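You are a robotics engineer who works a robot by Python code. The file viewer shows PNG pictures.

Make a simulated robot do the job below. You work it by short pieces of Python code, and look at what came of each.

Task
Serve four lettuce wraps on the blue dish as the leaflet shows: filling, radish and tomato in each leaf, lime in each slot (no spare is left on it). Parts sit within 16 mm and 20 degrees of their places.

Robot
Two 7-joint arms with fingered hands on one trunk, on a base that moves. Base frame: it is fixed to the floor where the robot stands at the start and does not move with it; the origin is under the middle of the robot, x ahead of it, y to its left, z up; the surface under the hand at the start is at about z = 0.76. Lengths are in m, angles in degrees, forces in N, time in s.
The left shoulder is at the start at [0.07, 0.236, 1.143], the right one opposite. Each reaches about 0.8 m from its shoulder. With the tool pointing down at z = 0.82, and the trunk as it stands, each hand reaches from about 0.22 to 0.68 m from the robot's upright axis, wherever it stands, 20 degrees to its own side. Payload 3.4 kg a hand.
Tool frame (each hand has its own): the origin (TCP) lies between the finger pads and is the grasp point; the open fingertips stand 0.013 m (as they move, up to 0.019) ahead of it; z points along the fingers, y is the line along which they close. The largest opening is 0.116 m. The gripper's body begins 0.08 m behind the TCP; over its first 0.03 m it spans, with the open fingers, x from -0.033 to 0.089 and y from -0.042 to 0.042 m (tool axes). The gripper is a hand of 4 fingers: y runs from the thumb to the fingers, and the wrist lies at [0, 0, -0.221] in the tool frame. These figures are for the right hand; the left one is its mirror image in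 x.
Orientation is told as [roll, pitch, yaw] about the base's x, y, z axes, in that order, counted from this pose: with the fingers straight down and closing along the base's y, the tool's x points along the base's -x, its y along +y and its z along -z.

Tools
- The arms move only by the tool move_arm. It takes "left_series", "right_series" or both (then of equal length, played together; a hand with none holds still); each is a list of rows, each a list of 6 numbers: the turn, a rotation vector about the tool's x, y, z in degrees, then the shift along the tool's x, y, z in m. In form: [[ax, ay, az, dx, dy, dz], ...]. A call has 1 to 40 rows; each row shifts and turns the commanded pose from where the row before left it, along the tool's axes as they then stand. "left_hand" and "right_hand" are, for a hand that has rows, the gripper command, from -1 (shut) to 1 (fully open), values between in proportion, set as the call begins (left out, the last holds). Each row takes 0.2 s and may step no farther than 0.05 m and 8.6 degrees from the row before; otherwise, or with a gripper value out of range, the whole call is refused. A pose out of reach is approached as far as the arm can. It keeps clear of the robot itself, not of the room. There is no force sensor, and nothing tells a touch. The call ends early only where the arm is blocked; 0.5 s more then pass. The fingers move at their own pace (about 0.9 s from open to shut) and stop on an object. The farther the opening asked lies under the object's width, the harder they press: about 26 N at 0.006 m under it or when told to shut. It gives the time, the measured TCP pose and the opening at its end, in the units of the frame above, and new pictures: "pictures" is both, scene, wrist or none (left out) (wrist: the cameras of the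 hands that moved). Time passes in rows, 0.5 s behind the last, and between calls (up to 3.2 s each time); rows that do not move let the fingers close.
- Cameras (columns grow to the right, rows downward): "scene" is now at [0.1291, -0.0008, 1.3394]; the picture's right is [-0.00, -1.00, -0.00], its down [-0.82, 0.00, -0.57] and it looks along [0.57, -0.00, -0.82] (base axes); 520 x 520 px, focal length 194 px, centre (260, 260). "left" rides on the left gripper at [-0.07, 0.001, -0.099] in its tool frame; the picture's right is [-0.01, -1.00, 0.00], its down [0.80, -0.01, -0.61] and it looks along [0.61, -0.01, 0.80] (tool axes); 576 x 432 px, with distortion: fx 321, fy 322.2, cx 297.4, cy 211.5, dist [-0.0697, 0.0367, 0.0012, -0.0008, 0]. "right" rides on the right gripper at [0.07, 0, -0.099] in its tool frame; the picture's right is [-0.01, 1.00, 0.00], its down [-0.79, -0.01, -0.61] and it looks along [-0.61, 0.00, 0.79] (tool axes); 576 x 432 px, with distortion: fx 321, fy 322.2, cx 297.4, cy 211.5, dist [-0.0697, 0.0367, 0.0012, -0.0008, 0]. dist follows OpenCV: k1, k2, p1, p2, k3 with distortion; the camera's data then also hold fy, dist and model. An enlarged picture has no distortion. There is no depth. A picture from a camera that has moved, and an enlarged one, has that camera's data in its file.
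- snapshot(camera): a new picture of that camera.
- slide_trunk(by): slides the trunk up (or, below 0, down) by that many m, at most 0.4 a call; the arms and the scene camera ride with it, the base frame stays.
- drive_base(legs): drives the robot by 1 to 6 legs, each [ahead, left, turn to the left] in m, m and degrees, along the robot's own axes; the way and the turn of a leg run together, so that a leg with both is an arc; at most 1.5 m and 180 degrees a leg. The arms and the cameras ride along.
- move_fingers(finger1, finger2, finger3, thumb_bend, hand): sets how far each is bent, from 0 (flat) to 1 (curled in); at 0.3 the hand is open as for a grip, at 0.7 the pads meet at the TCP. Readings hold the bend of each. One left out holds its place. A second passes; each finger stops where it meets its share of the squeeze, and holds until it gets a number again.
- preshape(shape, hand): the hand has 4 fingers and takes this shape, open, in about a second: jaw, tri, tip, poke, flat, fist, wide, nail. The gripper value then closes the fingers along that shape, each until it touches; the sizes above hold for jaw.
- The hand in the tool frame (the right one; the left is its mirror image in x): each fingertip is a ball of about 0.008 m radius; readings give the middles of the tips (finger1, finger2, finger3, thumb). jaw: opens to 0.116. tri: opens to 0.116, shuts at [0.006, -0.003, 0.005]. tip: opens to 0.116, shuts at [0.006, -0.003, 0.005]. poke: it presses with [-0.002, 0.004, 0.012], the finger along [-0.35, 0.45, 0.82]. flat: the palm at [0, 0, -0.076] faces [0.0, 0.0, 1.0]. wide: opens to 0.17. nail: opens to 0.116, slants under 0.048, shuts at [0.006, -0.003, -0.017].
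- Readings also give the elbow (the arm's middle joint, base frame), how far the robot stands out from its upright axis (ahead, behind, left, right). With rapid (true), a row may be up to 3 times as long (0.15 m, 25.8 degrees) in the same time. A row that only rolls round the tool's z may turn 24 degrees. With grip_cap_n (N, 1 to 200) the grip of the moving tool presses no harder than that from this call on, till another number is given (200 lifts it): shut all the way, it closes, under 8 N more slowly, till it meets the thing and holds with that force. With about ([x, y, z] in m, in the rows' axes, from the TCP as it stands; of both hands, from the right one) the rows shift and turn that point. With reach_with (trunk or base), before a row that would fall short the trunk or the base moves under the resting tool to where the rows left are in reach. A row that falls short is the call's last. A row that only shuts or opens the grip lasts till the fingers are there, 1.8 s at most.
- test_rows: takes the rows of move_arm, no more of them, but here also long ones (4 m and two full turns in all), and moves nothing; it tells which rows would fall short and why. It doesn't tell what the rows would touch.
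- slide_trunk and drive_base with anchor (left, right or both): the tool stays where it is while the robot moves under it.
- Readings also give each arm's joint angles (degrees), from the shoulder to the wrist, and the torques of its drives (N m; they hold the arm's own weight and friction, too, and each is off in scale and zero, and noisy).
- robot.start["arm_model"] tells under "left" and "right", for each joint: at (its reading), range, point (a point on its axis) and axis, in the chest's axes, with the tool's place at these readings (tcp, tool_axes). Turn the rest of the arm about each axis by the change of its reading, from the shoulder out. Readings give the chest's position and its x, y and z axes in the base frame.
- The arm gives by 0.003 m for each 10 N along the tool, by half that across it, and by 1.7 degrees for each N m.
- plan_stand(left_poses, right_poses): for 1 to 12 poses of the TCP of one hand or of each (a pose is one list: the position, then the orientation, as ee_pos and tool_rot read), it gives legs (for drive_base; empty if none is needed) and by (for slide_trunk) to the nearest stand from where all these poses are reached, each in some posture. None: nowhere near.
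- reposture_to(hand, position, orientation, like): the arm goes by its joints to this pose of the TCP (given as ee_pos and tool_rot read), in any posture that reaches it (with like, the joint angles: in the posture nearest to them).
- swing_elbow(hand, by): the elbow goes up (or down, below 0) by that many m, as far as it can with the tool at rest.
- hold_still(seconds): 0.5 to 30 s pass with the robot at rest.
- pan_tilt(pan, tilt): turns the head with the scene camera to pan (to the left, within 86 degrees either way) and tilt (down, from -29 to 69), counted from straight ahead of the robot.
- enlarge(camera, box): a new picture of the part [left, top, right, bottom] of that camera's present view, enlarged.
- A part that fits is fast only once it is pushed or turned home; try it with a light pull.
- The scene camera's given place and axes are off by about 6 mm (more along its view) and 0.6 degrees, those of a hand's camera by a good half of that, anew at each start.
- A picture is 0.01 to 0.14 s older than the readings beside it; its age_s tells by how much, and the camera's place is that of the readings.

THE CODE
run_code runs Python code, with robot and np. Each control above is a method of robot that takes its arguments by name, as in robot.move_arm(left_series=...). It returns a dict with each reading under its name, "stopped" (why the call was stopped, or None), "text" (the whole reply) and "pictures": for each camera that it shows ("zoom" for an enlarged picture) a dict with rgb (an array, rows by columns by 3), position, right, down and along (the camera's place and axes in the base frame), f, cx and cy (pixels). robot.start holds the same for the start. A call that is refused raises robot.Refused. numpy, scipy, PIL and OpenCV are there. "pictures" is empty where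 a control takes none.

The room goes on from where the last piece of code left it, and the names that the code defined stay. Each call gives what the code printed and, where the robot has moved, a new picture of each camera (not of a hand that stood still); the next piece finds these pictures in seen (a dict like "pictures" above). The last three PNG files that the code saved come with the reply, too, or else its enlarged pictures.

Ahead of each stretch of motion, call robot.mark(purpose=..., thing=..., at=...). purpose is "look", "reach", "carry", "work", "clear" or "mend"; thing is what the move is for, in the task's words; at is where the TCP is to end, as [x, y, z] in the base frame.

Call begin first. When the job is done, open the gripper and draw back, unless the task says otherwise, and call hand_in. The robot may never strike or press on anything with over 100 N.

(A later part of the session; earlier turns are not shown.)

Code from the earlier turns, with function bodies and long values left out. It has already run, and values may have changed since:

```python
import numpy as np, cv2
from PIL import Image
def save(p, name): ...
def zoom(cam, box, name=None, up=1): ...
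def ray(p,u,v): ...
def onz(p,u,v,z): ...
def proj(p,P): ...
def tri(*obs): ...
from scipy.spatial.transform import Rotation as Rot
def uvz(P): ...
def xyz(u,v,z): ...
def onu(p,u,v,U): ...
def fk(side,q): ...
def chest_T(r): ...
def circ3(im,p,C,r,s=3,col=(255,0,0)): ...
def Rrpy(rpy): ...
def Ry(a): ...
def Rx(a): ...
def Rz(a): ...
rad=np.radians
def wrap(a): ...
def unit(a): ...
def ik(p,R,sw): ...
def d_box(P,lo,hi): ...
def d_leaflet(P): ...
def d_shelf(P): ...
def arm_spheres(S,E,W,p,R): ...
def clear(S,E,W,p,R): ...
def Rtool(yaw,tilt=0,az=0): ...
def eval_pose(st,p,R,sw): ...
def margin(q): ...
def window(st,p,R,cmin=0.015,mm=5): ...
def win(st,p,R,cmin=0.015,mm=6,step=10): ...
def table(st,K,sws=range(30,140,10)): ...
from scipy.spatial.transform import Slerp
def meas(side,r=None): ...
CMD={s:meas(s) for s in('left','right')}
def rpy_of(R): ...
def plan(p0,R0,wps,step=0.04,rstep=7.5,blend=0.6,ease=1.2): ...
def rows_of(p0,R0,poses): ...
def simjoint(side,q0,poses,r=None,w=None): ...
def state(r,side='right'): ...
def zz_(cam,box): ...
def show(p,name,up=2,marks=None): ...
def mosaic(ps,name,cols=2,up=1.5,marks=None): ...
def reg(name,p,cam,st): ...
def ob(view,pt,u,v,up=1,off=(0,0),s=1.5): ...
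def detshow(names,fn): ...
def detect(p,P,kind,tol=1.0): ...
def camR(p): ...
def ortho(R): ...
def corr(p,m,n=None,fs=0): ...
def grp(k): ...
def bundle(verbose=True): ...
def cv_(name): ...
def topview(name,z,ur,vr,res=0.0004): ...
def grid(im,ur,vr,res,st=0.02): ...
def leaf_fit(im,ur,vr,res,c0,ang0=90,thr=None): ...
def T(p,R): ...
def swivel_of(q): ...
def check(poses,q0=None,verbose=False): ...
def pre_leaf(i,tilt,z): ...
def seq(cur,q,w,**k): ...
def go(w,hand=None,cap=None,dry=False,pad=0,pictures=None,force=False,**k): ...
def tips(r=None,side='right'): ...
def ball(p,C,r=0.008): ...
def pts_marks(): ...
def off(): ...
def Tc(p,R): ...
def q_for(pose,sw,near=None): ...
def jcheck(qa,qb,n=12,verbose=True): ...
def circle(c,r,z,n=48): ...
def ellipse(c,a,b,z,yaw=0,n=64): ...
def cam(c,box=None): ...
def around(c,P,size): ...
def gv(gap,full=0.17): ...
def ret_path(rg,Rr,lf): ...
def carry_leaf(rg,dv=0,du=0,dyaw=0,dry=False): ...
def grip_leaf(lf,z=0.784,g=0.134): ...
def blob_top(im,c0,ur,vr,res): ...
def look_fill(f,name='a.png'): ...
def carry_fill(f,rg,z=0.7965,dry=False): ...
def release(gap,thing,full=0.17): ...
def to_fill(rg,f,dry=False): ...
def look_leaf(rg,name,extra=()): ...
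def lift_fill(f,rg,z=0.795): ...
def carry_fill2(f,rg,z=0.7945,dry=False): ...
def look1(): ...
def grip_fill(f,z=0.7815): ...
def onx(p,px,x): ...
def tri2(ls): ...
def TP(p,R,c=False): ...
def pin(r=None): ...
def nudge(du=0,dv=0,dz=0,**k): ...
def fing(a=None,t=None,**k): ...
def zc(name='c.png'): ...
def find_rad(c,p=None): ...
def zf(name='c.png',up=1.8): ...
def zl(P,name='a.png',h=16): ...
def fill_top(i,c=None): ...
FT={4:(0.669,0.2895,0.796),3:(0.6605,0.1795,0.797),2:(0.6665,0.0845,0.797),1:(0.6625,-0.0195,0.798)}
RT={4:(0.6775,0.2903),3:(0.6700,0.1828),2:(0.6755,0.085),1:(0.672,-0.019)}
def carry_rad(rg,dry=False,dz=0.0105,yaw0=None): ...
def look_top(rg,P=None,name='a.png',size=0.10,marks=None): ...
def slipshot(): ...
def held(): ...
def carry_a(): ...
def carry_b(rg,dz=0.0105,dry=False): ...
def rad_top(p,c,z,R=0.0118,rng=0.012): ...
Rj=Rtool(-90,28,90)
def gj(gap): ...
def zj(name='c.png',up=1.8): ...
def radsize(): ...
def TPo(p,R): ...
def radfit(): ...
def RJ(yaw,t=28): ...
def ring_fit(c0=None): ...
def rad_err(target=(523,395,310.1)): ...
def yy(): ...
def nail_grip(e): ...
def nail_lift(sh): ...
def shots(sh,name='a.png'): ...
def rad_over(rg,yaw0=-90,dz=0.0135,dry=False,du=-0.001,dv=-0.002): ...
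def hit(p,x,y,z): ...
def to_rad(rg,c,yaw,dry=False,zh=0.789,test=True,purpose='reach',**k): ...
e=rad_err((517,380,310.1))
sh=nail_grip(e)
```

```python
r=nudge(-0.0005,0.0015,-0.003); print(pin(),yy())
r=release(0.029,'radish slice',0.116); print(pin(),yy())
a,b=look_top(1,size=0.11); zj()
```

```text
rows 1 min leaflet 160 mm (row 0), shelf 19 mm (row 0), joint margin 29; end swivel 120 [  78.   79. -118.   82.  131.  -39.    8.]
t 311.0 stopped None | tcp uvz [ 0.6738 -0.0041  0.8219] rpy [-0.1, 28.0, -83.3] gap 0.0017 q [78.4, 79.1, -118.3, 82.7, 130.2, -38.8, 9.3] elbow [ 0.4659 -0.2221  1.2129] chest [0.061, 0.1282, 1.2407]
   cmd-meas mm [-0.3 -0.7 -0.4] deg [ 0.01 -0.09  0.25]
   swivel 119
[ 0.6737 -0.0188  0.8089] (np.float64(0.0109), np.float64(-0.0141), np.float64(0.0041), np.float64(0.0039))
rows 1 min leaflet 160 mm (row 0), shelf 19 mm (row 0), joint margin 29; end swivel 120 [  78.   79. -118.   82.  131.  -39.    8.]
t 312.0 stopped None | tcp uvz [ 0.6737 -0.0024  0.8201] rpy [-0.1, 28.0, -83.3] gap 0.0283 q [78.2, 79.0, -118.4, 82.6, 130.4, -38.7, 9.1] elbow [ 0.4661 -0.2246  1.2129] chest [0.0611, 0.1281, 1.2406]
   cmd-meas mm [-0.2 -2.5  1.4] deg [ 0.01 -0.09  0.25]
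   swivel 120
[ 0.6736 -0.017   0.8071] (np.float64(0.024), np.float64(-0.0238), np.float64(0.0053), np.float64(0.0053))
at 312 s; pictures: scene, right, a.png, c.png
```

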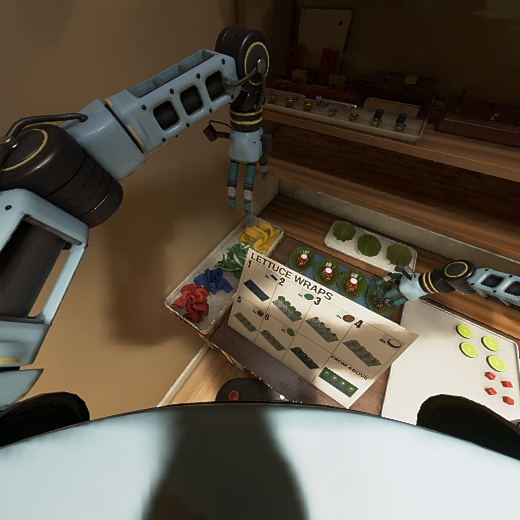

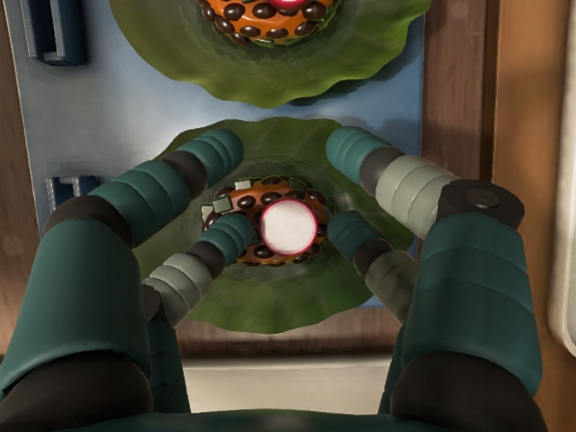

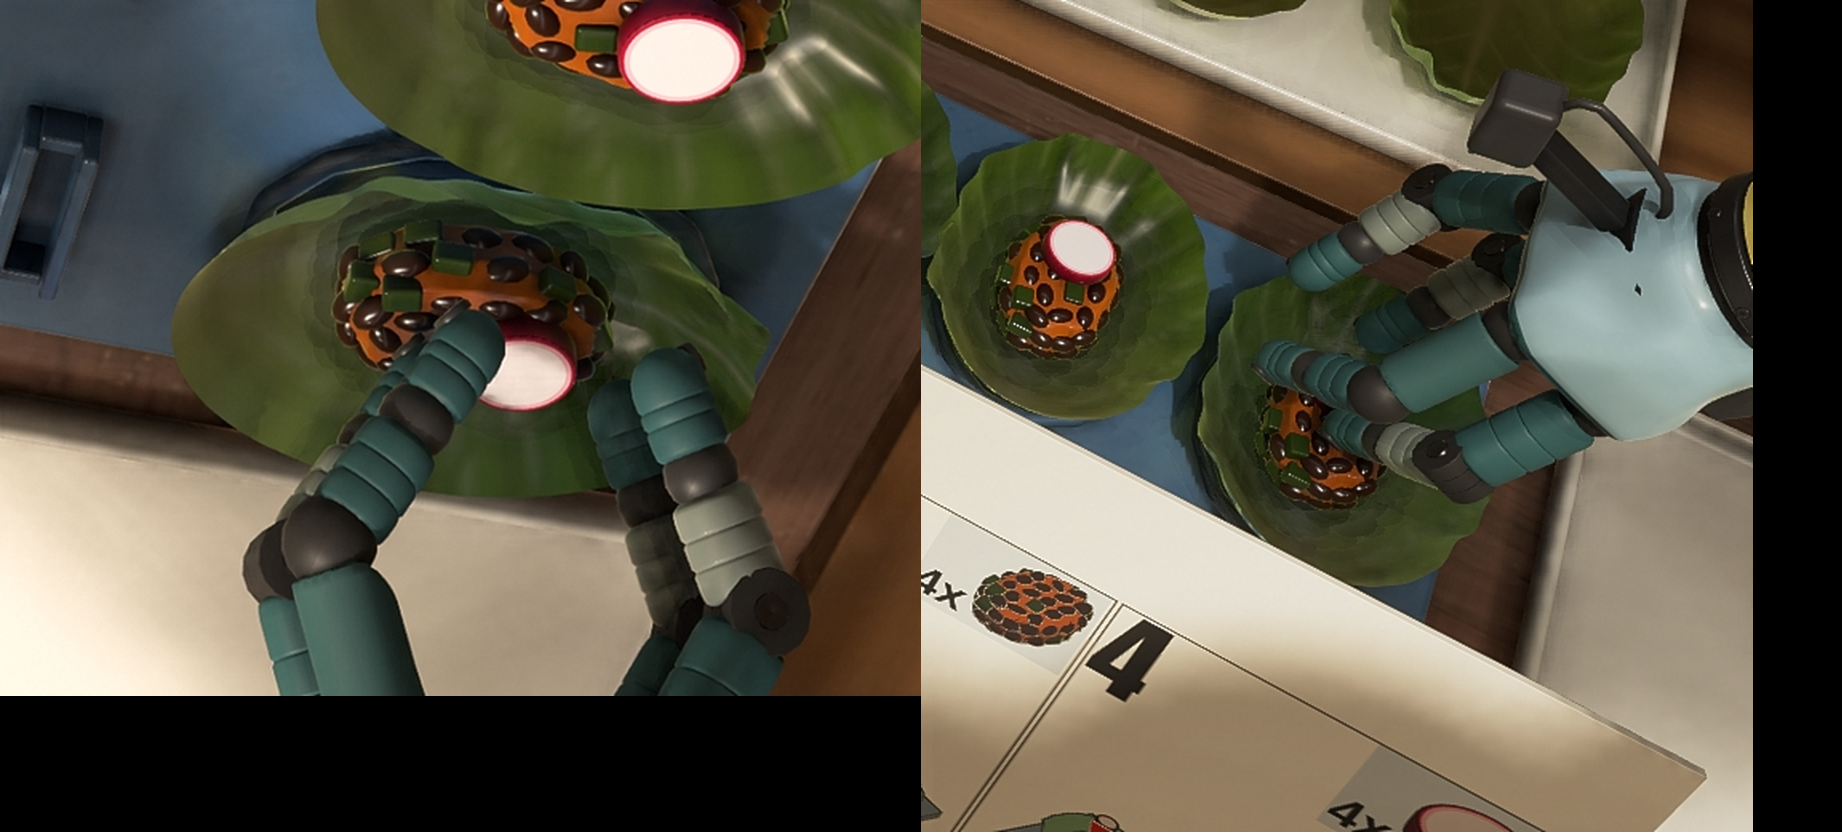

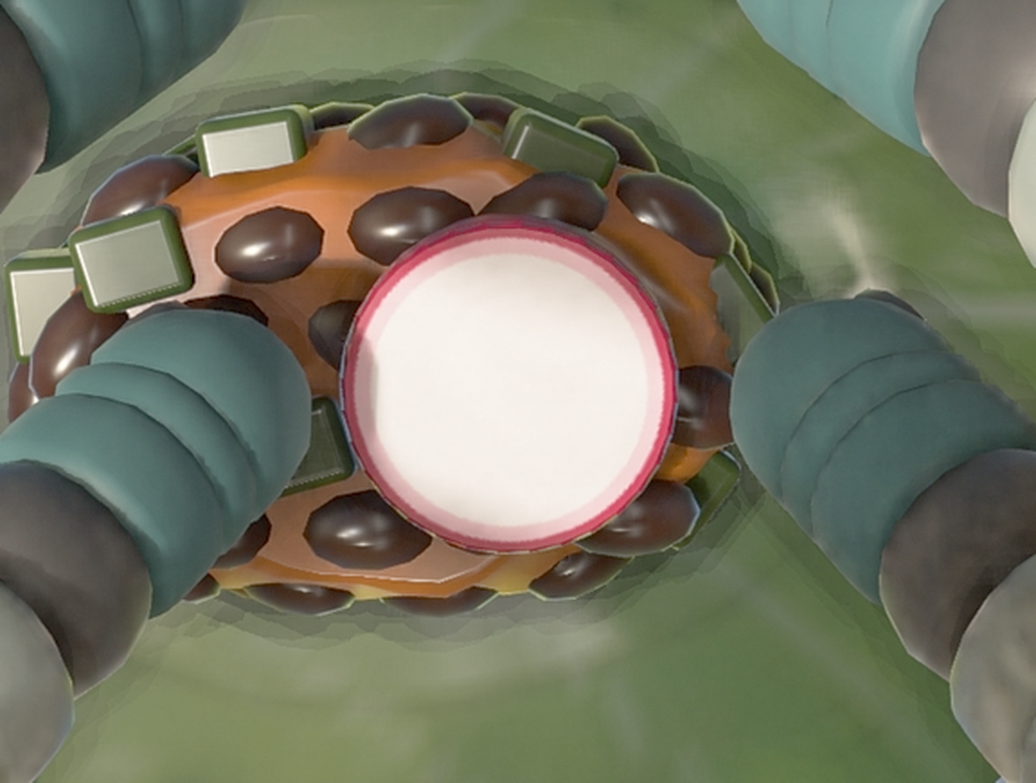

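```python
p1=cam('scene',[225,290,275,340]); p2=cam('scene',[258,310,308,360]); p3=cam('scene',[315,355,365,405]); p4=cam('scene',[285,330,335,380])
mosaic([p1,p2,p4,p3],'a.png',2,1.7)
```

```text
at 312 s; pictures: a.png
```

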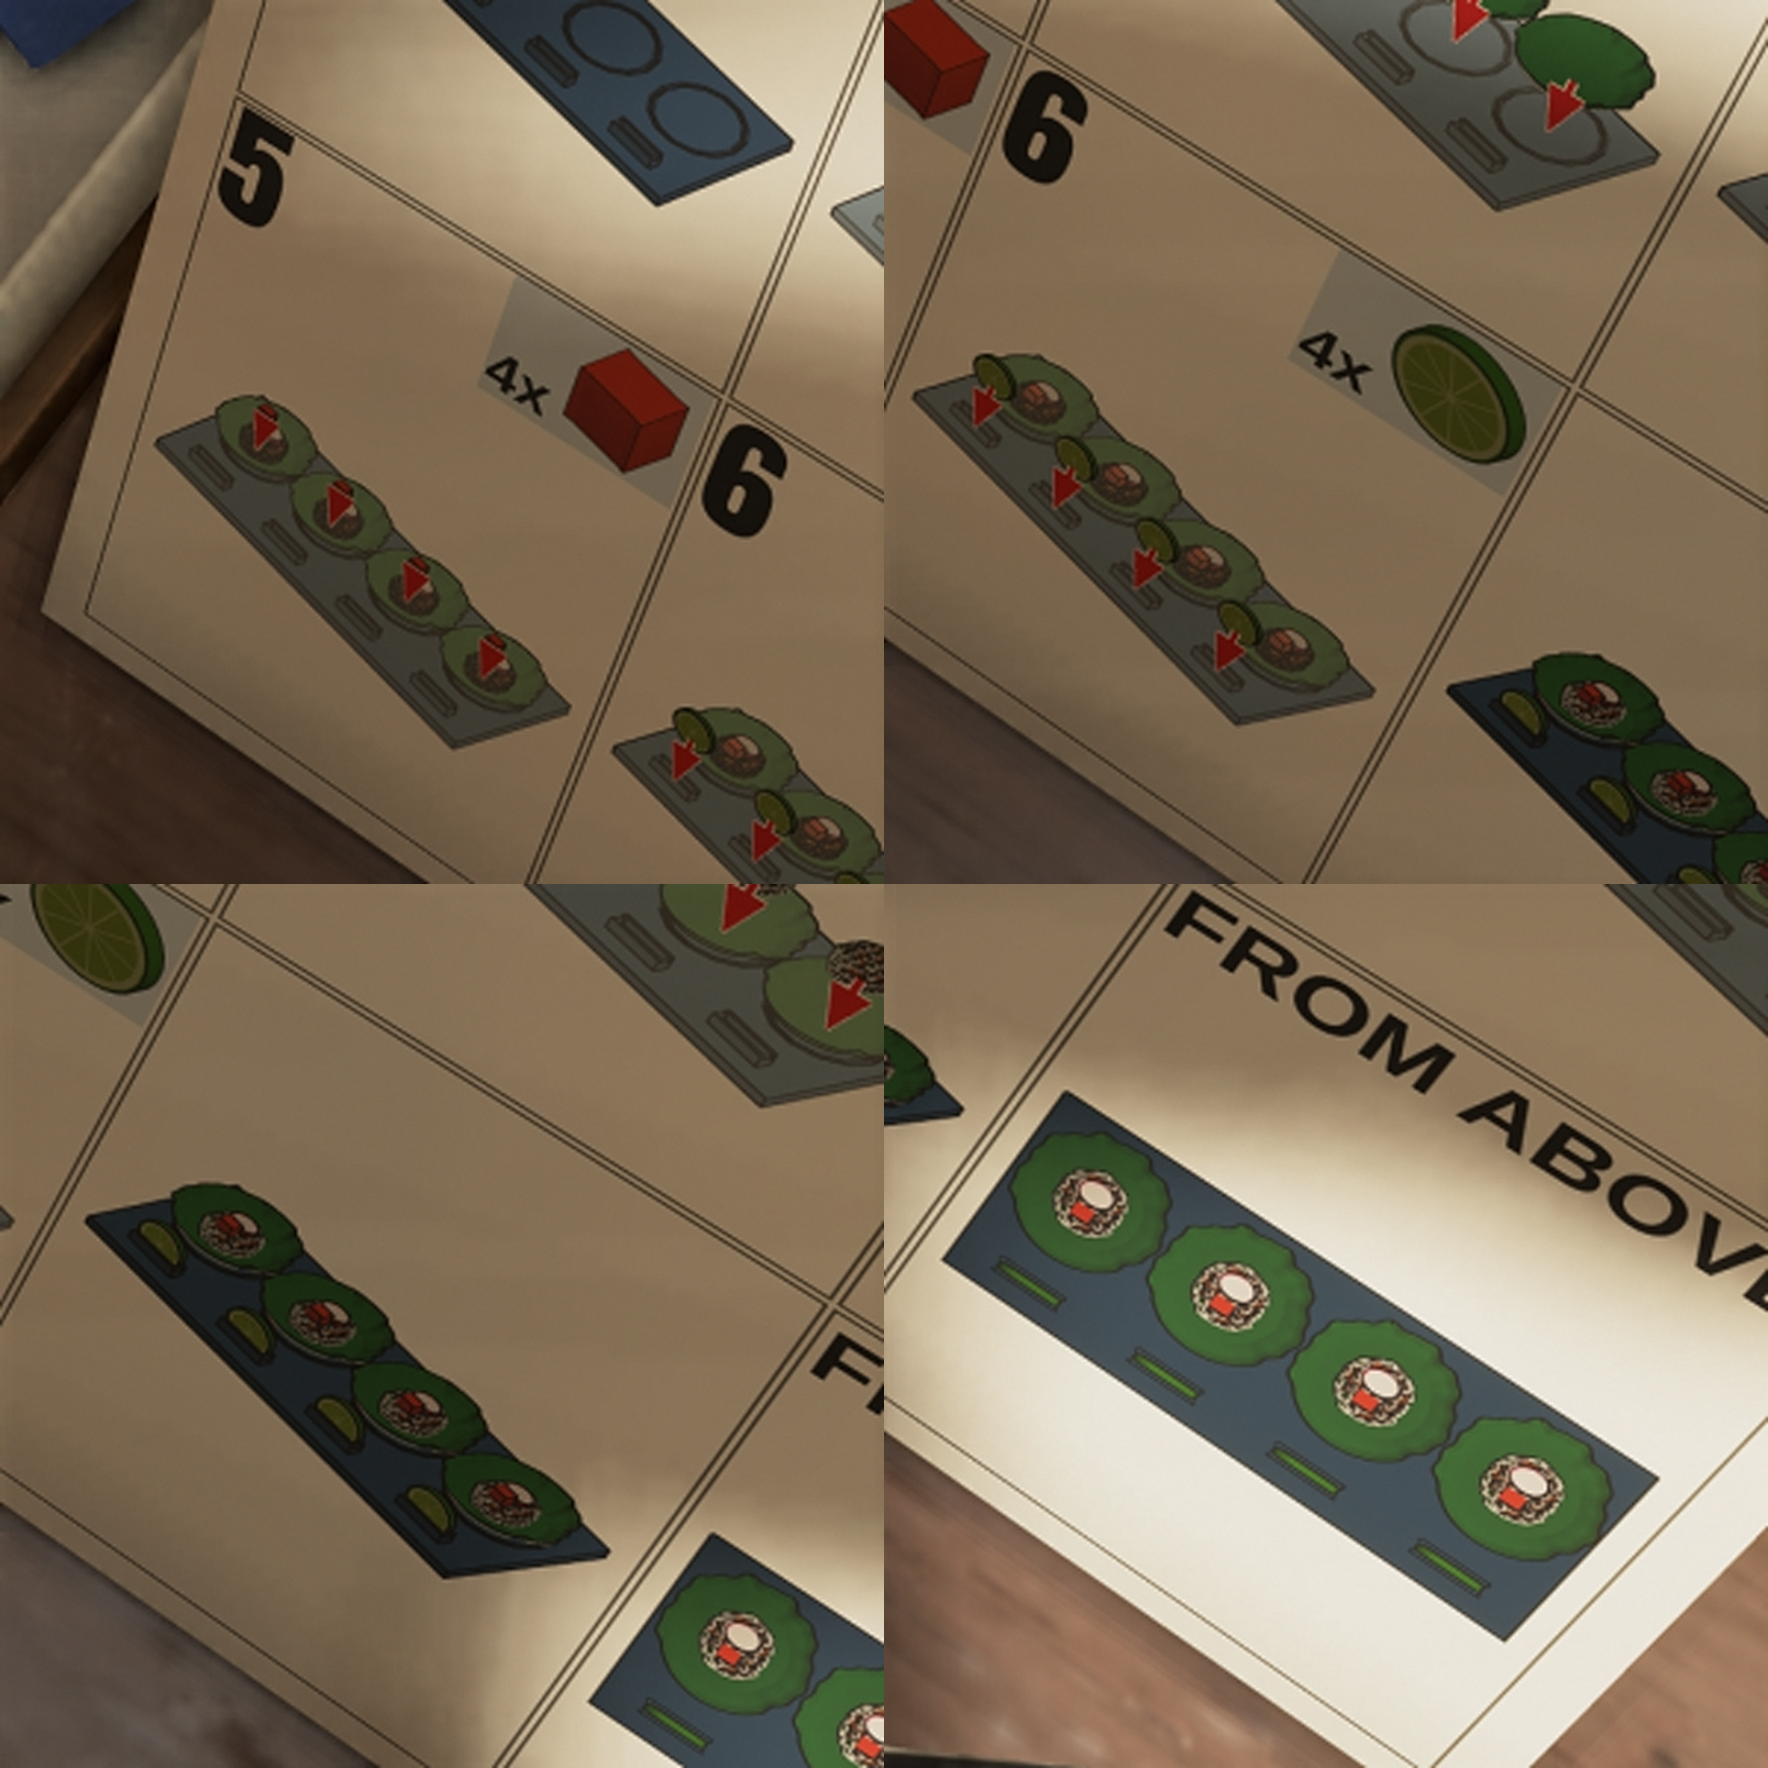

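```python
from scipy.optimize import minimize
from scipy.spatial import ConvexHull
TOM={'NL':(0.558,-0.352),'NR':(0.558,-0.392),'FL':(0.602,-0.350),'FR':(0.602,-0.391)}
def redmask(p):
    im=p['rgb'].astype(np.float32); return ((im[...,0]-im[...,1])/(im[...,0]+15)>0.42)&(im[...,0]>im[...,2]*1.5)
def cube_pts(u,v,yaw,a,z0=0.7685,b=None,h=None,rr=0.0):
    b=a if b is None else b; h=a if h is None else h
    c,s=np.cos(rad(yaw)),np.sin(rad(yaw)); out=[]
    for i in (-1,1):
        for j in (-1,1):
            for k in (0,1):
                x,y=i*a/2,j*b/2; out.append(xyz(u+c*x-s*y,v+s*x+c*y,z0+k*h))
    return np.array(out)
def sil(p,pts,shape,ss=8):
    q=proj(p,pts); q=np.array(q)[:,:2]; hq=cv2.convexHull((q*ss).round().astype(np.int32)); m=np.zeros(shape,np.uint8)
    cv2.fillConvexPoly(m,hq,255,cv2.LINE_AA,int(np.log2(ss))); return m/255.
ps=around('scene',xyz(0.58,-0.371,0.775),0.05); pl=around('left',xyz(0.58,-0.371,0.775),0.05)
mosaic([ps,pl],'a.png',2,1.6); print(ps['f'],pl['f'])
```

```text
1159.1 1867.1
at 312 s; pictures: a.png
```

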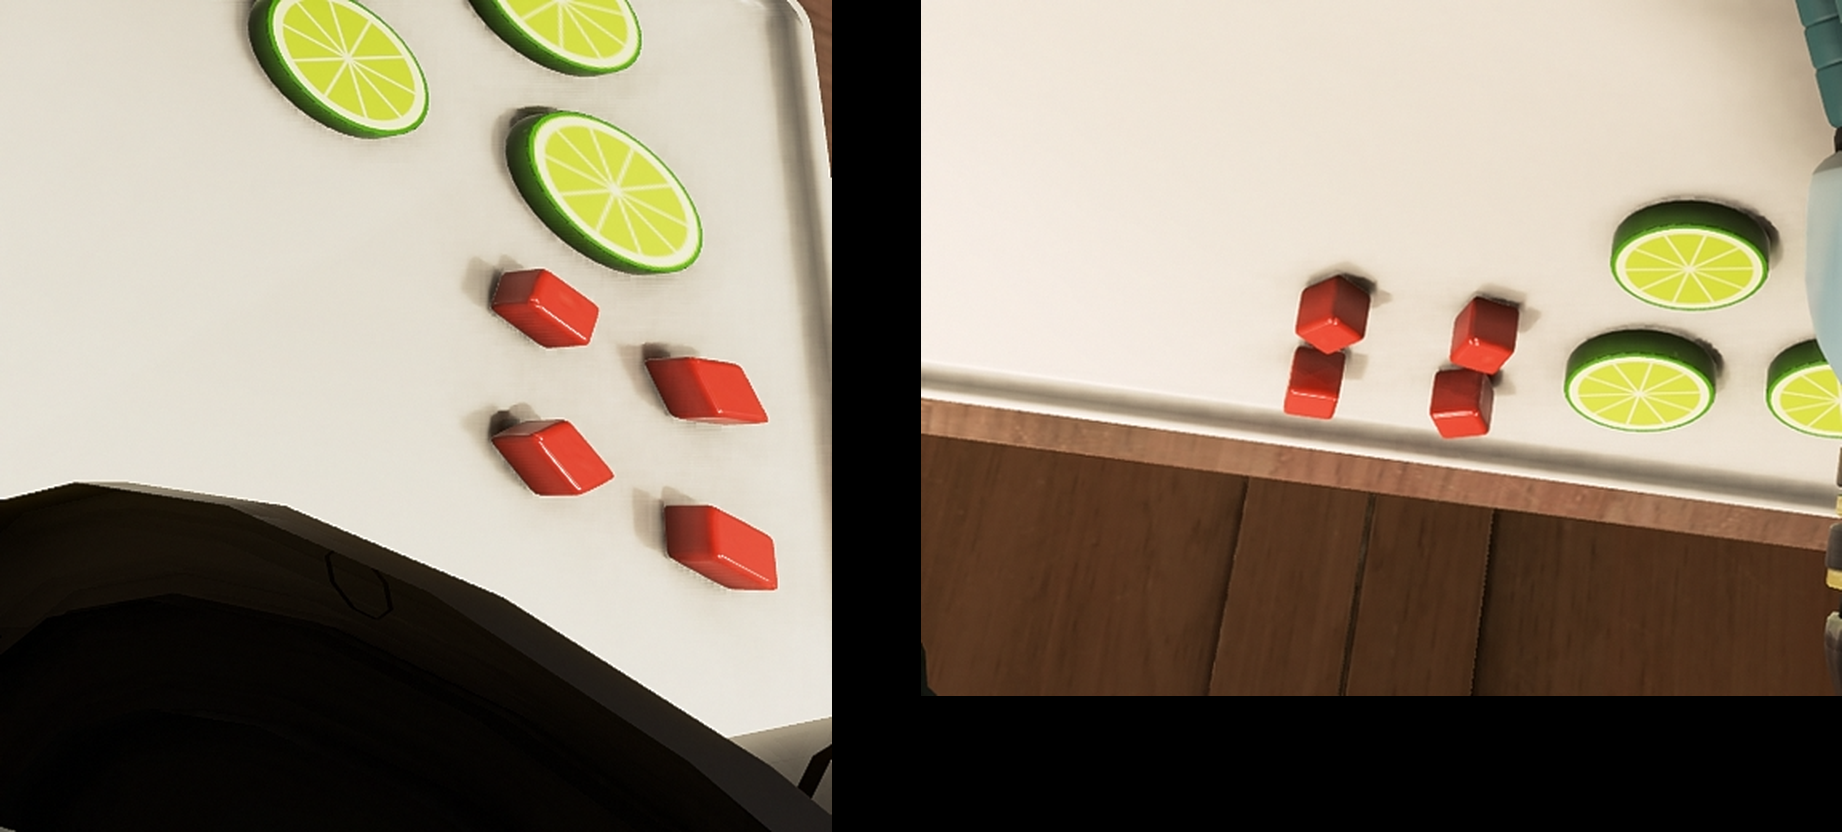

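```python
from scipy.optimize import least_squares
from scipy import ndimage as ndi
TH=np.linspace(0,2*np.pi,48,endpoint=False); NN=np.stack([np.cos(TH),np.sin(TH)],1)
_sp=np.random.RandomState(0).randn(300,3); _sp/=np.linalg.norm(_sp,axis=1)[:,None]
def rcube(u,v,yaw,a,b,h,r,z0=0.7685):
    c=cube_pts(u,v,yaw,a-2*r,z0+r,b-2*r,h-2*r); return (c[:,None]+r*_sp[None]).reshape(-1,3)
def supp(q): return (q@NN.T).max(0)
def blob(p,P,m=None):
    m=redmask(p) if m is None else m; m=ndi.binary_fill_holes(ndi.binary_closing(m,iterations=1)); L,n=ndi.label(m); q=proj(p,P)[0]
    cs=np.array(ndi.center_of_mass(m,L,range(1,n+1)))[:,::-1]; ar=ndi.sum(m,L,range(1,n+1)); d=np.linalg.norm(cs-q,axis=1)+1e4*(ar<100)
    ys,xs=np.nonzero(L==d.argmin()+1); return np.stack([xs,ys],1).astype(float)
S={k:supp(blob(ps,xyz(*c,0.776)))+0.5 for k,c in TOM.items()}
best={}
for k,c in TOM.items():
    o=[]
    for y0 in (-40,-20,0,20,40):
        f=lambda x: supp(proj(ps,rcube(x[0]/1e3,x[1]/1e3,x[2],x[3]/1e3,x[3]/1e3,x[4]/1e3,0.0015)))-S[k]
        s=least_squares(f,[c[0]*1e3,c[1]*1e3,y0,15,15],diff_step=1e-4); o.append((s.cost,s.x))
    o.sort(key=lambda t:t[0]); best[k]=o[0][1]; print(k,np.round(o[0][1],1),round(o[0][0],1))
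def overlay(p,objs,name,up=1.8):
    im=cv2.resize(p['rgb'],None,fx=up,fy=up,interpolation=cv2.INTER_CUBIC)
    for pts in objs:
        q=(proj(p,pts)+0.5)*up; cv2.polylines(im,[cv2.convexHull(q.round().astype(np.int32))],True,(0,255,255),1)
    Image.fromarray(im).save(name)
ob=[rcube(x[0]/1e3,x[1]/1e3,x[2],x[3]/1e3,x[3]/1e3,x[4]/1e3,0.0015) for x in best.values()]
overlay(ps,ob,'a.png'); overlay(pl,[o-xyz(-0.0012,0.0065,0) for o in ob],'b.png')
```

```text
NL [ 558.2 -354.   -39.8   14.6   14.8] 9.3
NR [ 559.1 -394.1   -0.4   14.8   14.4] 1.5
FL [ 602.9 -353.5  -17.4   14.2   14.9] 27.4
FR [ 604.3 -393.4  -64.7   14.9   14.2] 1.9
at 312 s; pictures: a.png, b.png
```

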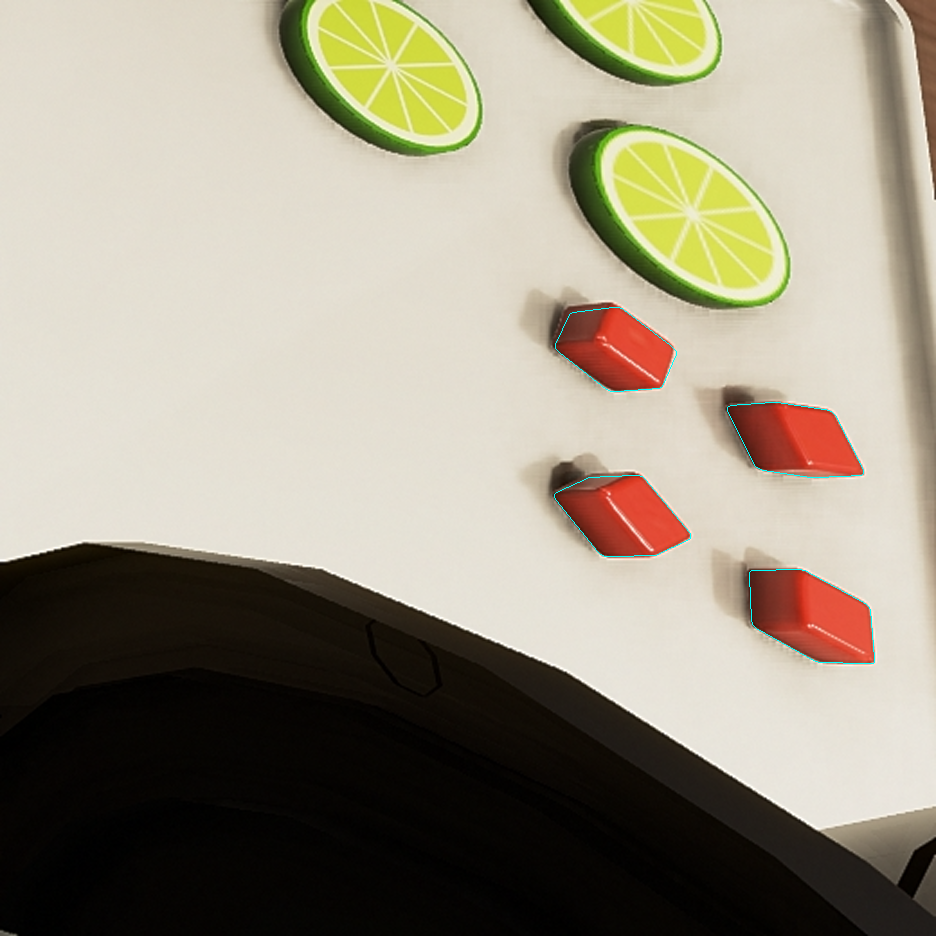

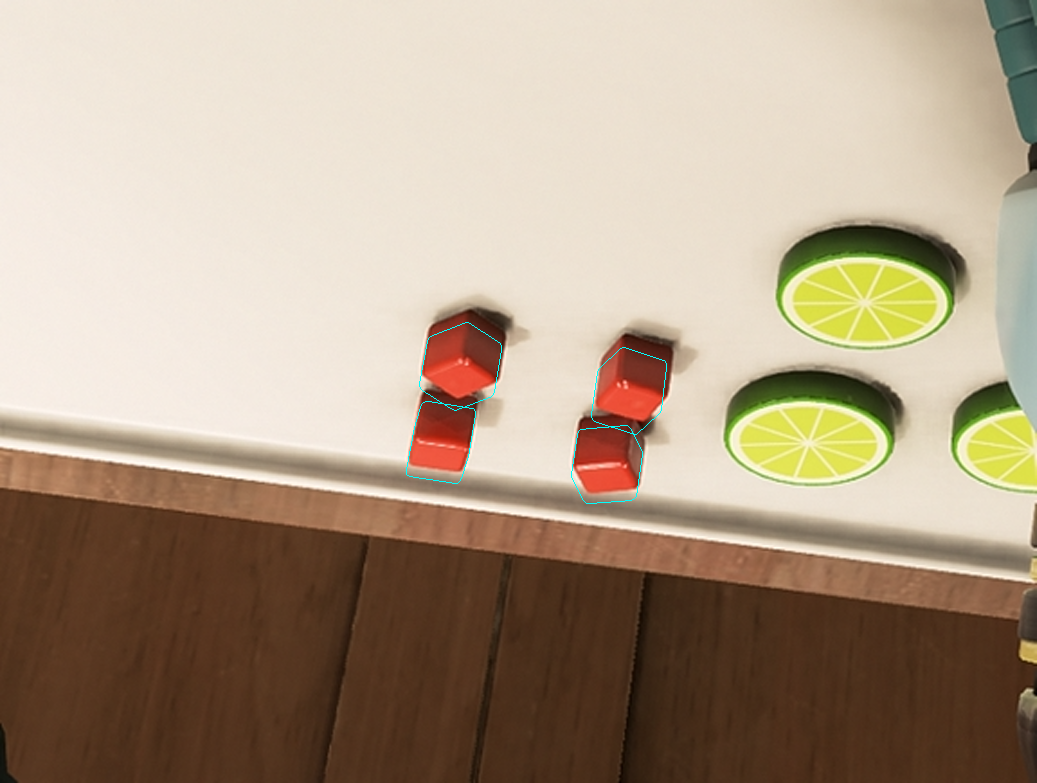

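```python
PN=np.array([0.019,0,0.0046]); PF=np.array([-0.019,0,0.0046])
def RN(yaw,t=26): return Rtool(yaw,t,yaw)
def TQ(p,R,po): return T(np.array(p)-R@po,R)
TC={'NL':(0.5575,-0.350,-40),'NR':(0.558,-0.390,0),'FL':(0.602,-0.3495,-17),'FR':(0.603,-0.3895,25)}
TT={4:(0.657,0.2895),3:(0.6485,0.1785),2:(0.655,0.0845),1:(0.6515,-0.0195)}
def path_to_tom(p,R0,k,yaw,po0):
    c=TC[k]; Rp=RN(yaw); S_=Slerp([0,1],Rot.from_matrix([R0,Rp]))
    return [(*TQ((p[0]-0.0005,p[1]-0.001,0.825),R0,po0),0.014),TQ((0.61,-0.12,0.85),S_(0.3).as_matrix(),po0),TQ((c[0]-0.005,c[1]+0.02,0.83),Rp,PN),(*TQ((c[0],c[1],0.795),Rp,PN),0.02)]
for k,ys in {'NL':(-40,50),'NR':(0,-90),'FL':(-17,73),'FR':(25,-65)}.items():
    for y in ys:
        w=path_to_tom(pin(),Rj,k,y,PF); ps_=plan(*CMD['right'],w,blend=0.45,step=0.045); print(k,y,end=' '); q=check(ps_)
        u,v=TT[4]; w2=[TQ((TC[k][0],TC[k][1],0.82),RN(y),PN),TQ((0.62,-0.1,0.84),RN(y*0.2),PN),TQ((u-0.01,v-0.03,0.835),RN(0),PN),TQ((u,v,0.807),RN(0),PN)]
        print('    ',end=''); check(plan(*ps_[-1],w2),q)
```

```text
NL -40 rows 15 min leaflet 113 mm (row 5), shelf 10 mm (row 1), joint margin 17; end swivel 132 [  77.  118. -130.   99.   42.  -30.    2.]
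    rows 19 min leaflet 53 mm (row 9), shelf 94 mm (row 17), joint margin 20; end swivel 101 [  74.   23. -108.   69.   54.  -63.    7.]
NL 50 rows 24 min leaflet 99 mm (row 7), shelf 10 mm (row 1), joint margin -3; end swivel 103 [ 112.  130. -135.   72.  115.  -54. -175.]
    rows 19 min leaflet 55 mm (row 9), shelf 94 mm (row 17), joint margin 0; end swivel 117 [  84.   19. -124.   69.   66.  -55.   12.]
NR 0 rows 19 min leaflet 103 mm (row 6), shelf 10 mm (row 1), joint margin 12; end swivel 117 [  97.  129. -135.   83.  102.  -25. -112.]
    rows 20 min leaflet 54 mm (row 10), shelf 94 mm (row 18), joint margin 5; end swivel 116 [  83.   19. -123.   69.   65.  -56.   12.]
NR -90 rows 14 min leaflet 140 mm (row 4), shelf 9 mm (row 1), joint margin 20; end swivel 134 [  74.  106. -127.   86.   66.  -48.   32.]
    rows 22 min leaflet 54 mm (row 12), shelf 94 mm (row 20), joint margin 23; end swivel 97 [  72.   24. -104.   69.   52.  -65.    5.]
FL -17 rows 17 min leaflet 107 mm (row 5), shelf 10 mm (row 1), joint margin 18; end swivel 135 [  76.  112. -129.   89.   67.  -16.  -40.]
    rows 19 min leaflet 53 mm (row 9), shelf 94 mm (row 17), joint margin 21; end swivel 106 [  77.   22. -113.   69.   58.  -60.    9.]
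FL 73 rows 27 min leaflet 103 mm (row 7), shelf 11 mm (row 1), joint margin -30; end swivel 110 [ 131.  113. -157.   47.  127.  -66. -202.]
    rows 20 min leaflet 56 mm (row 11), shelf 93 mm (row 1), joint margin -27; end swivel 108 [  79.   21. -115.   69.   60.  -59.    9.]
FR 25 rows 21 min leaflet 99 mm (row 6), shelf 10 mm (row 1), joint margin 8; end swivel 104 [ 117.  124. -139.   63.  115.  -45. -153.]
    rows 20 min leaflet 54 mm (row 10), shelf 94 mm (row 18), joint margin 7; end swivel 115 [  82.   20. -122.   69.   64.  -56.   11.]
FR -65 rows 14 min leaflet 129 mm (row 4), shelf 10 mm (row 1), joint margin 20; end swivel 135 [  75.  104. -127.   82.   63.  -37.   11.]
    rows 20 min leaflet 54 mm (row 10), shelf 94 mm (row 18), joint margin 23; end swivel 98 [  73.   23. -105.   69.   53.  -64.    6.]
at 312 s; pictures: none, as the robot has not moved
```

```python
w=path_to_tom(pin(),Rj,'FR',-65,PF); w[0]=(*TQ((pin()[0]-0.002,pin()[1]-0.001,0.824),Rj,PF),0.014)
robot.mark(purpose='reach',thing='tomato cube',at=list(TQ((*TC['FR'][:2],0.779),RN(-65),PN)[0]))
r=go(w,blend=0.45,step=0.045)
PO=PN.copy(); print(pin())
def zn(name='c.png',up=1.8,box=[190,90,390,240]):
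    p=cam('right',box); q=dict(p,rgb=(255*(p['rgb']/255.)**0.7).astype(np.uint8)); show(q,name,up); return p
pz=zn()
```

```text
rows 14 min leaflet 129 mm (row 4), shelf 11 mm (row 1), joint margin 20; end swivel 135 [  75.  104. -127.   82.   63.  -37.   11.]
t 315.3 stopped None | tcp uvz [ 0.6102 -0.4005  0.8082] rpy [-0.3, -26.0, -58.0] gap 0.0287 q [77.5, 105.6, -128.1, 83.1, 62.1, -38.5, 10.5] elbow [ 0.3606 -0.2994  1.2305] chest [0.0599, 0.1258, 1.2381]
   cmd-meas mm [-0.9 -2.7 -0.7] deg [ 0.14 -0.23  0.13]
   swivel 133
[ 0.6039 -0.3868  0.7957]
at 315 s; pictures: scene, right, c.png
```

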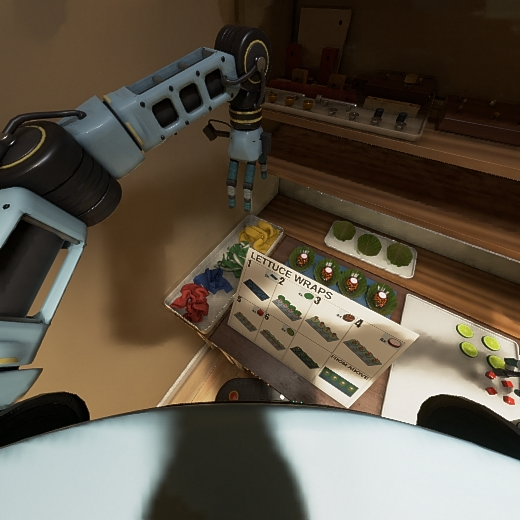

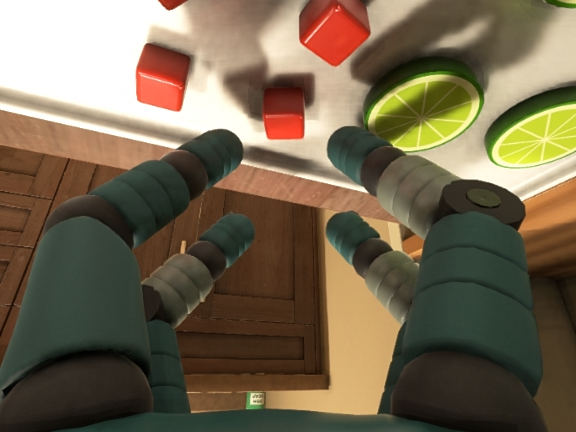

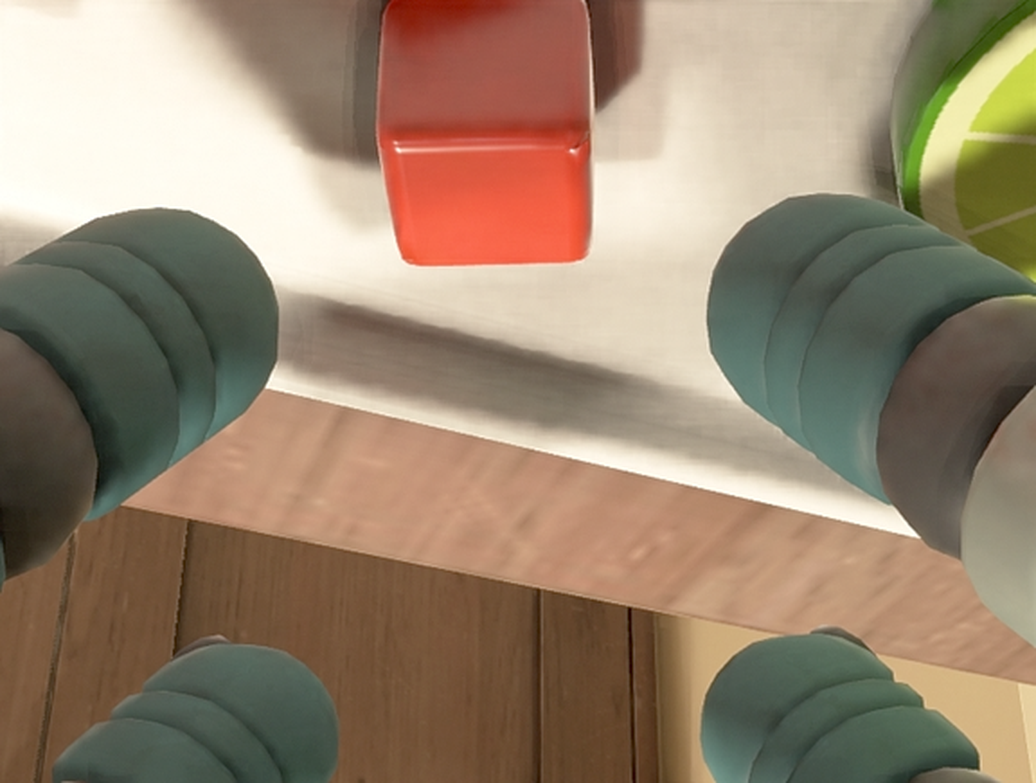

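```python
def cube_fit(p,c,z0=None,a=0.0147,m=None,show_=True,free=True):
    S_=supp(blob(p,xyz(c[0],c[1],(0.7685 if z0 is None else z0)+0.007),m))+0.5
    zz=0.7685 if z0 is None else z0
    f=lambda x: np.r_[supp(proj(p,rcube(x[0]/1e3,x[1]/1e3,x[2],a,a,a,0.0015,x[3]/1e3)))-S_,(x[3]-zz*1e3)*(0.05 if free else 50)]
    s=least_squares(f,[c[0]*1e3,c[1]*1e3,c[2]+0.01,zz*1e3],x_scale=1,diff_step=1e-5,loss='soft_l1'); x=s.x
    if show_: overlay(p,[rcube(x[0]/1e3,x[1]/1e3,x[2],a,a,a,0.0015,x[3]/1e3)],'c.png')
    return x,s.cost
pz=cam('right',[190,50,390,200])
for fr in (True,False): print(cube_fit(pz,TC['FR'],free=fr))
print(proj(pz,tips())*1.8, pin())
pw=cam('right')
for k in ('FL','NR'):
    pk=around('right',xyz(*TC[k][:2],0.776),0.04); print(k,cube_fit(pk,TC[k],show_=False),cube_fit(pk,TC[k],show_=False,free=False))
```

```text
(array([ 601.3761, -390.0077,   26.161 ,  770.8876]), np.float64(12.821589099183022))
(array([ 602.1684, -392.1507,   27.2734,  768.5162]), np.float64(63.76940396135679))
[[854.5358 498.8025]
 [829.199  921.2843]
 [279.2432 944.6907]
 [191.9982 533.6361]] [ 0.6039 -0.3868  0.7957]
FL (array([ 608.7933, -364.5086,   -8.9511,  752.0313]), np.float64(595.3204546809501)) (array([ 602.4403, -354.5499,  -19.5851,  768.4483]), np.float64(889.2683405552657))
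NR (array([ 557.6428, -392.8844,    1.1361,  769.1701]), np.float64(25.80670929158606)) (array([ 557.5421, -393.5102,    1.618 ,  768.5235]), np.float64(39.731011324865875))
at 315 s; pictures: c.png
```

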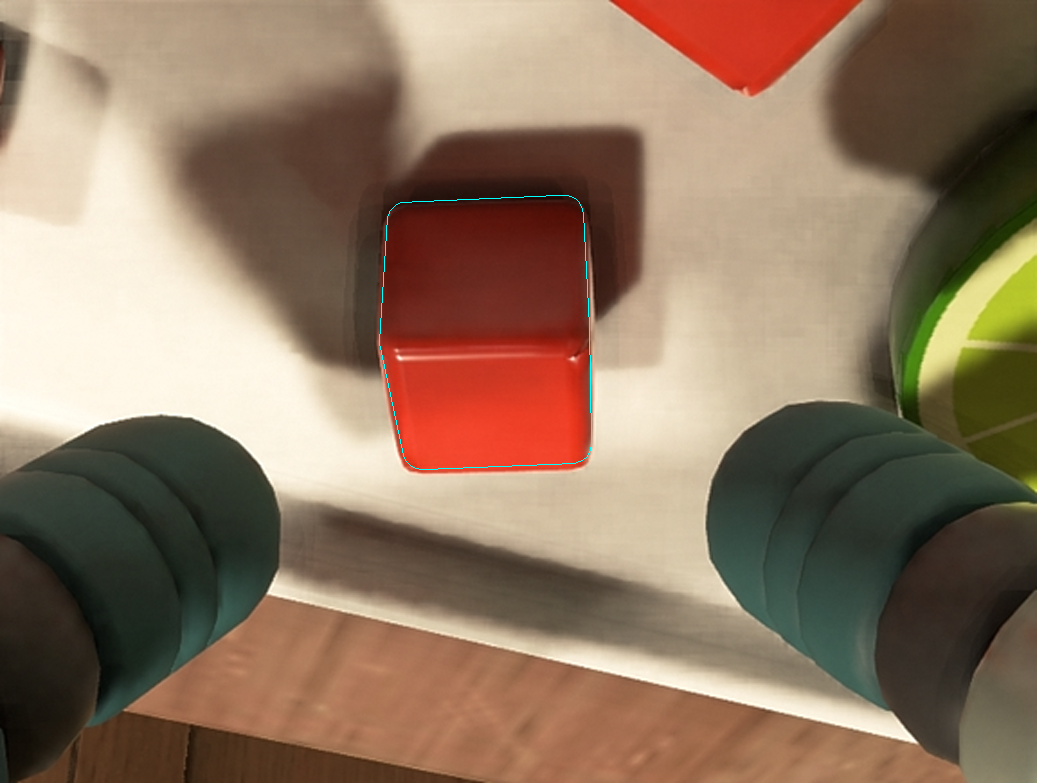

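```python
PINC=np.array([(494/1.8-pz['cx'])/pz['f'],(512/1.8-pz['cy'])/pz['f'],1])*0.1135
def pin_seen(p): return np.array(p['position'])+PINC[0]*p['right']+PINC[1]*p['down']+PINC[2]*p['along']
def tom_err(c,h=0.0102,box=[190,50,390,200],z0=None):
    p=cam('right',box); x,cost=cube_fit(p,c,z0=z0,a=0.015)
    e=xyz(x[0]/1e3,x[1]/1e3,x[3]/1e3+h)-pin_seen(p)
    print('cube',np.round(x,1),round(cost,1),'pin seen',uvz(pin_seen(p)),'move uvz mm',np.round(uvz(e)*1e3,1)); return e,x
e,x=tom_err(TC['FR'])
```

```text
cube [ 602.2 -392.1   26.3  768.6] 13.7 pin seen [ 0.6018 -0.3897  0.7946] move uvz mm [  0.4  -2.4 -15.8]
at 315 s; pictures: c.png
```

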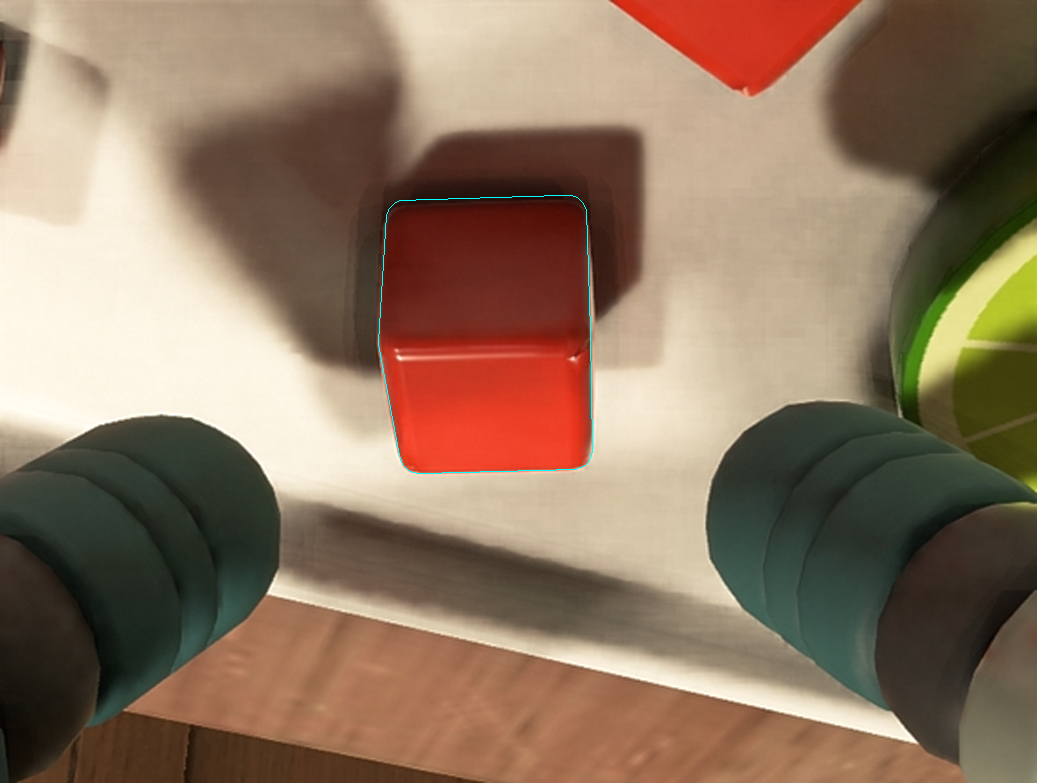

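```python
P,R=CMD['right']
r=go([(P+e,R,0.006)],hand=gj(0.024),cap=200,ease=0.7); print(pin(), r['right_fingertips']); e,x=tom_err(x[:3]*[1e-3,1e-3,1])
```

```text
rows 4 min leaflet 228 mm (row 3), shelf 108 mm (row 0), joint margin 15; end swivel 138 [  77.  101. -132.   79.   64.  -35.   12.]
t 316.7 stopped None | tcp uvz [ 0.608  -0.405   0.7915] rpy [-0.3, -26.0, -57.9] gap 0.0248 q [70.8, 100.5, -128.5, 79.2, 64.6, -32.7, 14.0] elbow [ 0.3813 -0.2864  1.2335] chest [0.061, 0.1284, 1.2403]
   cmd-meas mm [ 1.8 -0.6  0.2] deg [ 0.14 -0.23  0.03]
   swivel 141
[ 0.6016 -0.3914  0.779 ] [[0.019, 0.0196, 0.0039], [-0.0191, 0.0207, 0.0045], [-0.0191, -0.0202, 0.0035], [0.0175, -0.0194, 0.0037]]
cube [ 602.2 -392.2   24.9  767.5] 34.2 pin seen [ 0.6014 -0.394   0.7779] move uvz mm [ 0.8  1.8 -0.2]
at 317 s; pictures: scene, right, c.png
```

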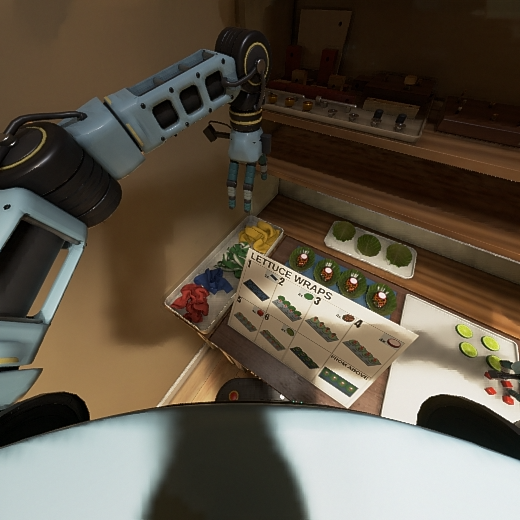

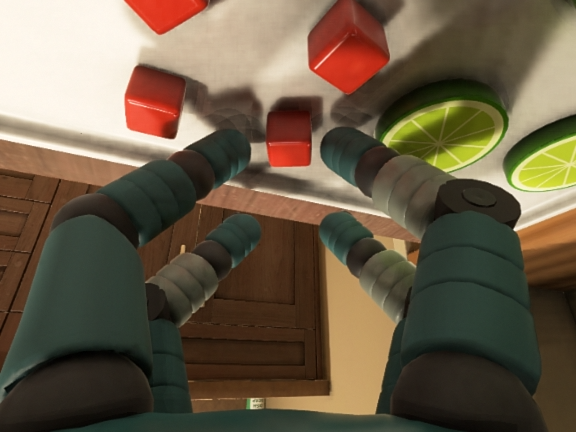

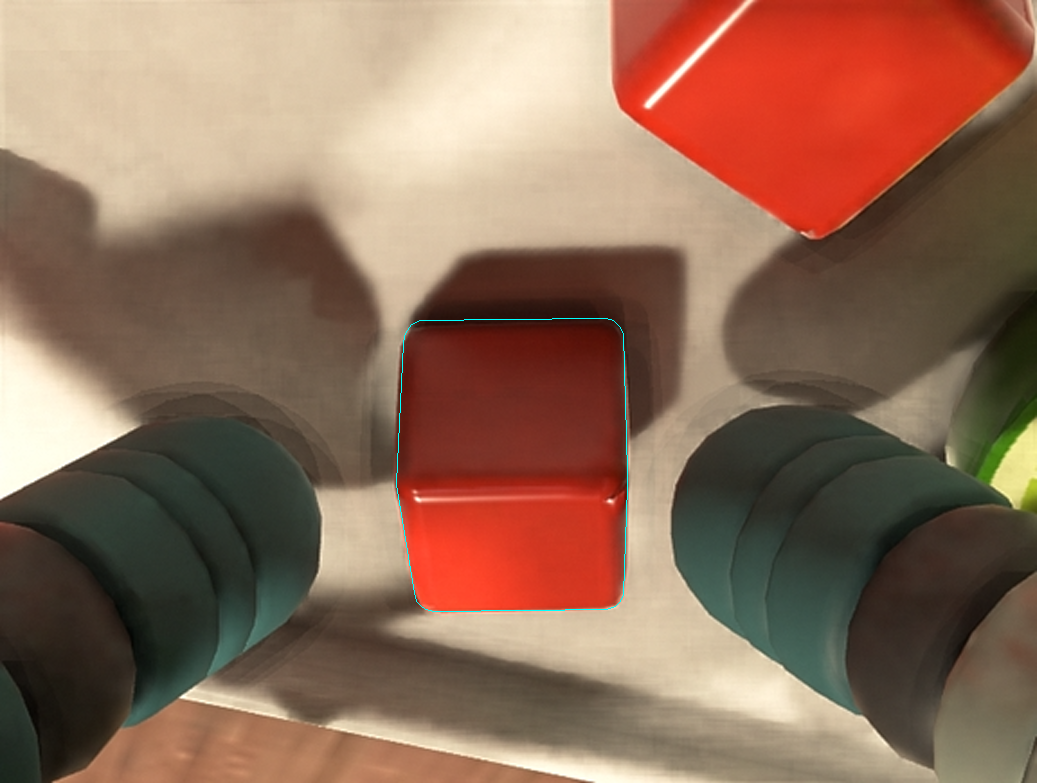

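```python
P,R=CMD['right']
r=go([(P+e*np.array([0.8,0.8,0]),R)],hand=-1,cap=4,pad=3,ease=0.01); print(pin(), r['right_fingertips']); BX=[190,80,390,230]; p0=zn(box=BX)
```

```text
rows 4 min leaflet 228 mm (row 2), shelf 113 mm (row 3), joint margin 19; end swivel 141 [  71.  100. -128.   79.   65.  -33.   14.]
t 318.0 stopped None | tcp uvz [ 0.6084 -0.4044  0.7916] rpy [-0.3, -26.0, -58.0] gap 0.0068 q [70.8, 100.4, -128.4, 79.5, 64.2, -32.9, 14.4] elbow [ 0.3813 -0.2864  1.2335] chest [0.061, 0.1284, 1.2403]
   cmd-meas mm [2.1 0.2 0.1] deg [ 0.14 -0.23  0.13]
   swivel 141
[ 0.602  -0.3907  0.7791] [[0.0191, 0.0159, 0.0051], [-0.0193, 0.0057, 0.0054], [-0.0195, -0.0082, 0.0047], [0.0177, -0.0145, 0.0054]]
at 318 s; pictures: scene, right, c.png
```

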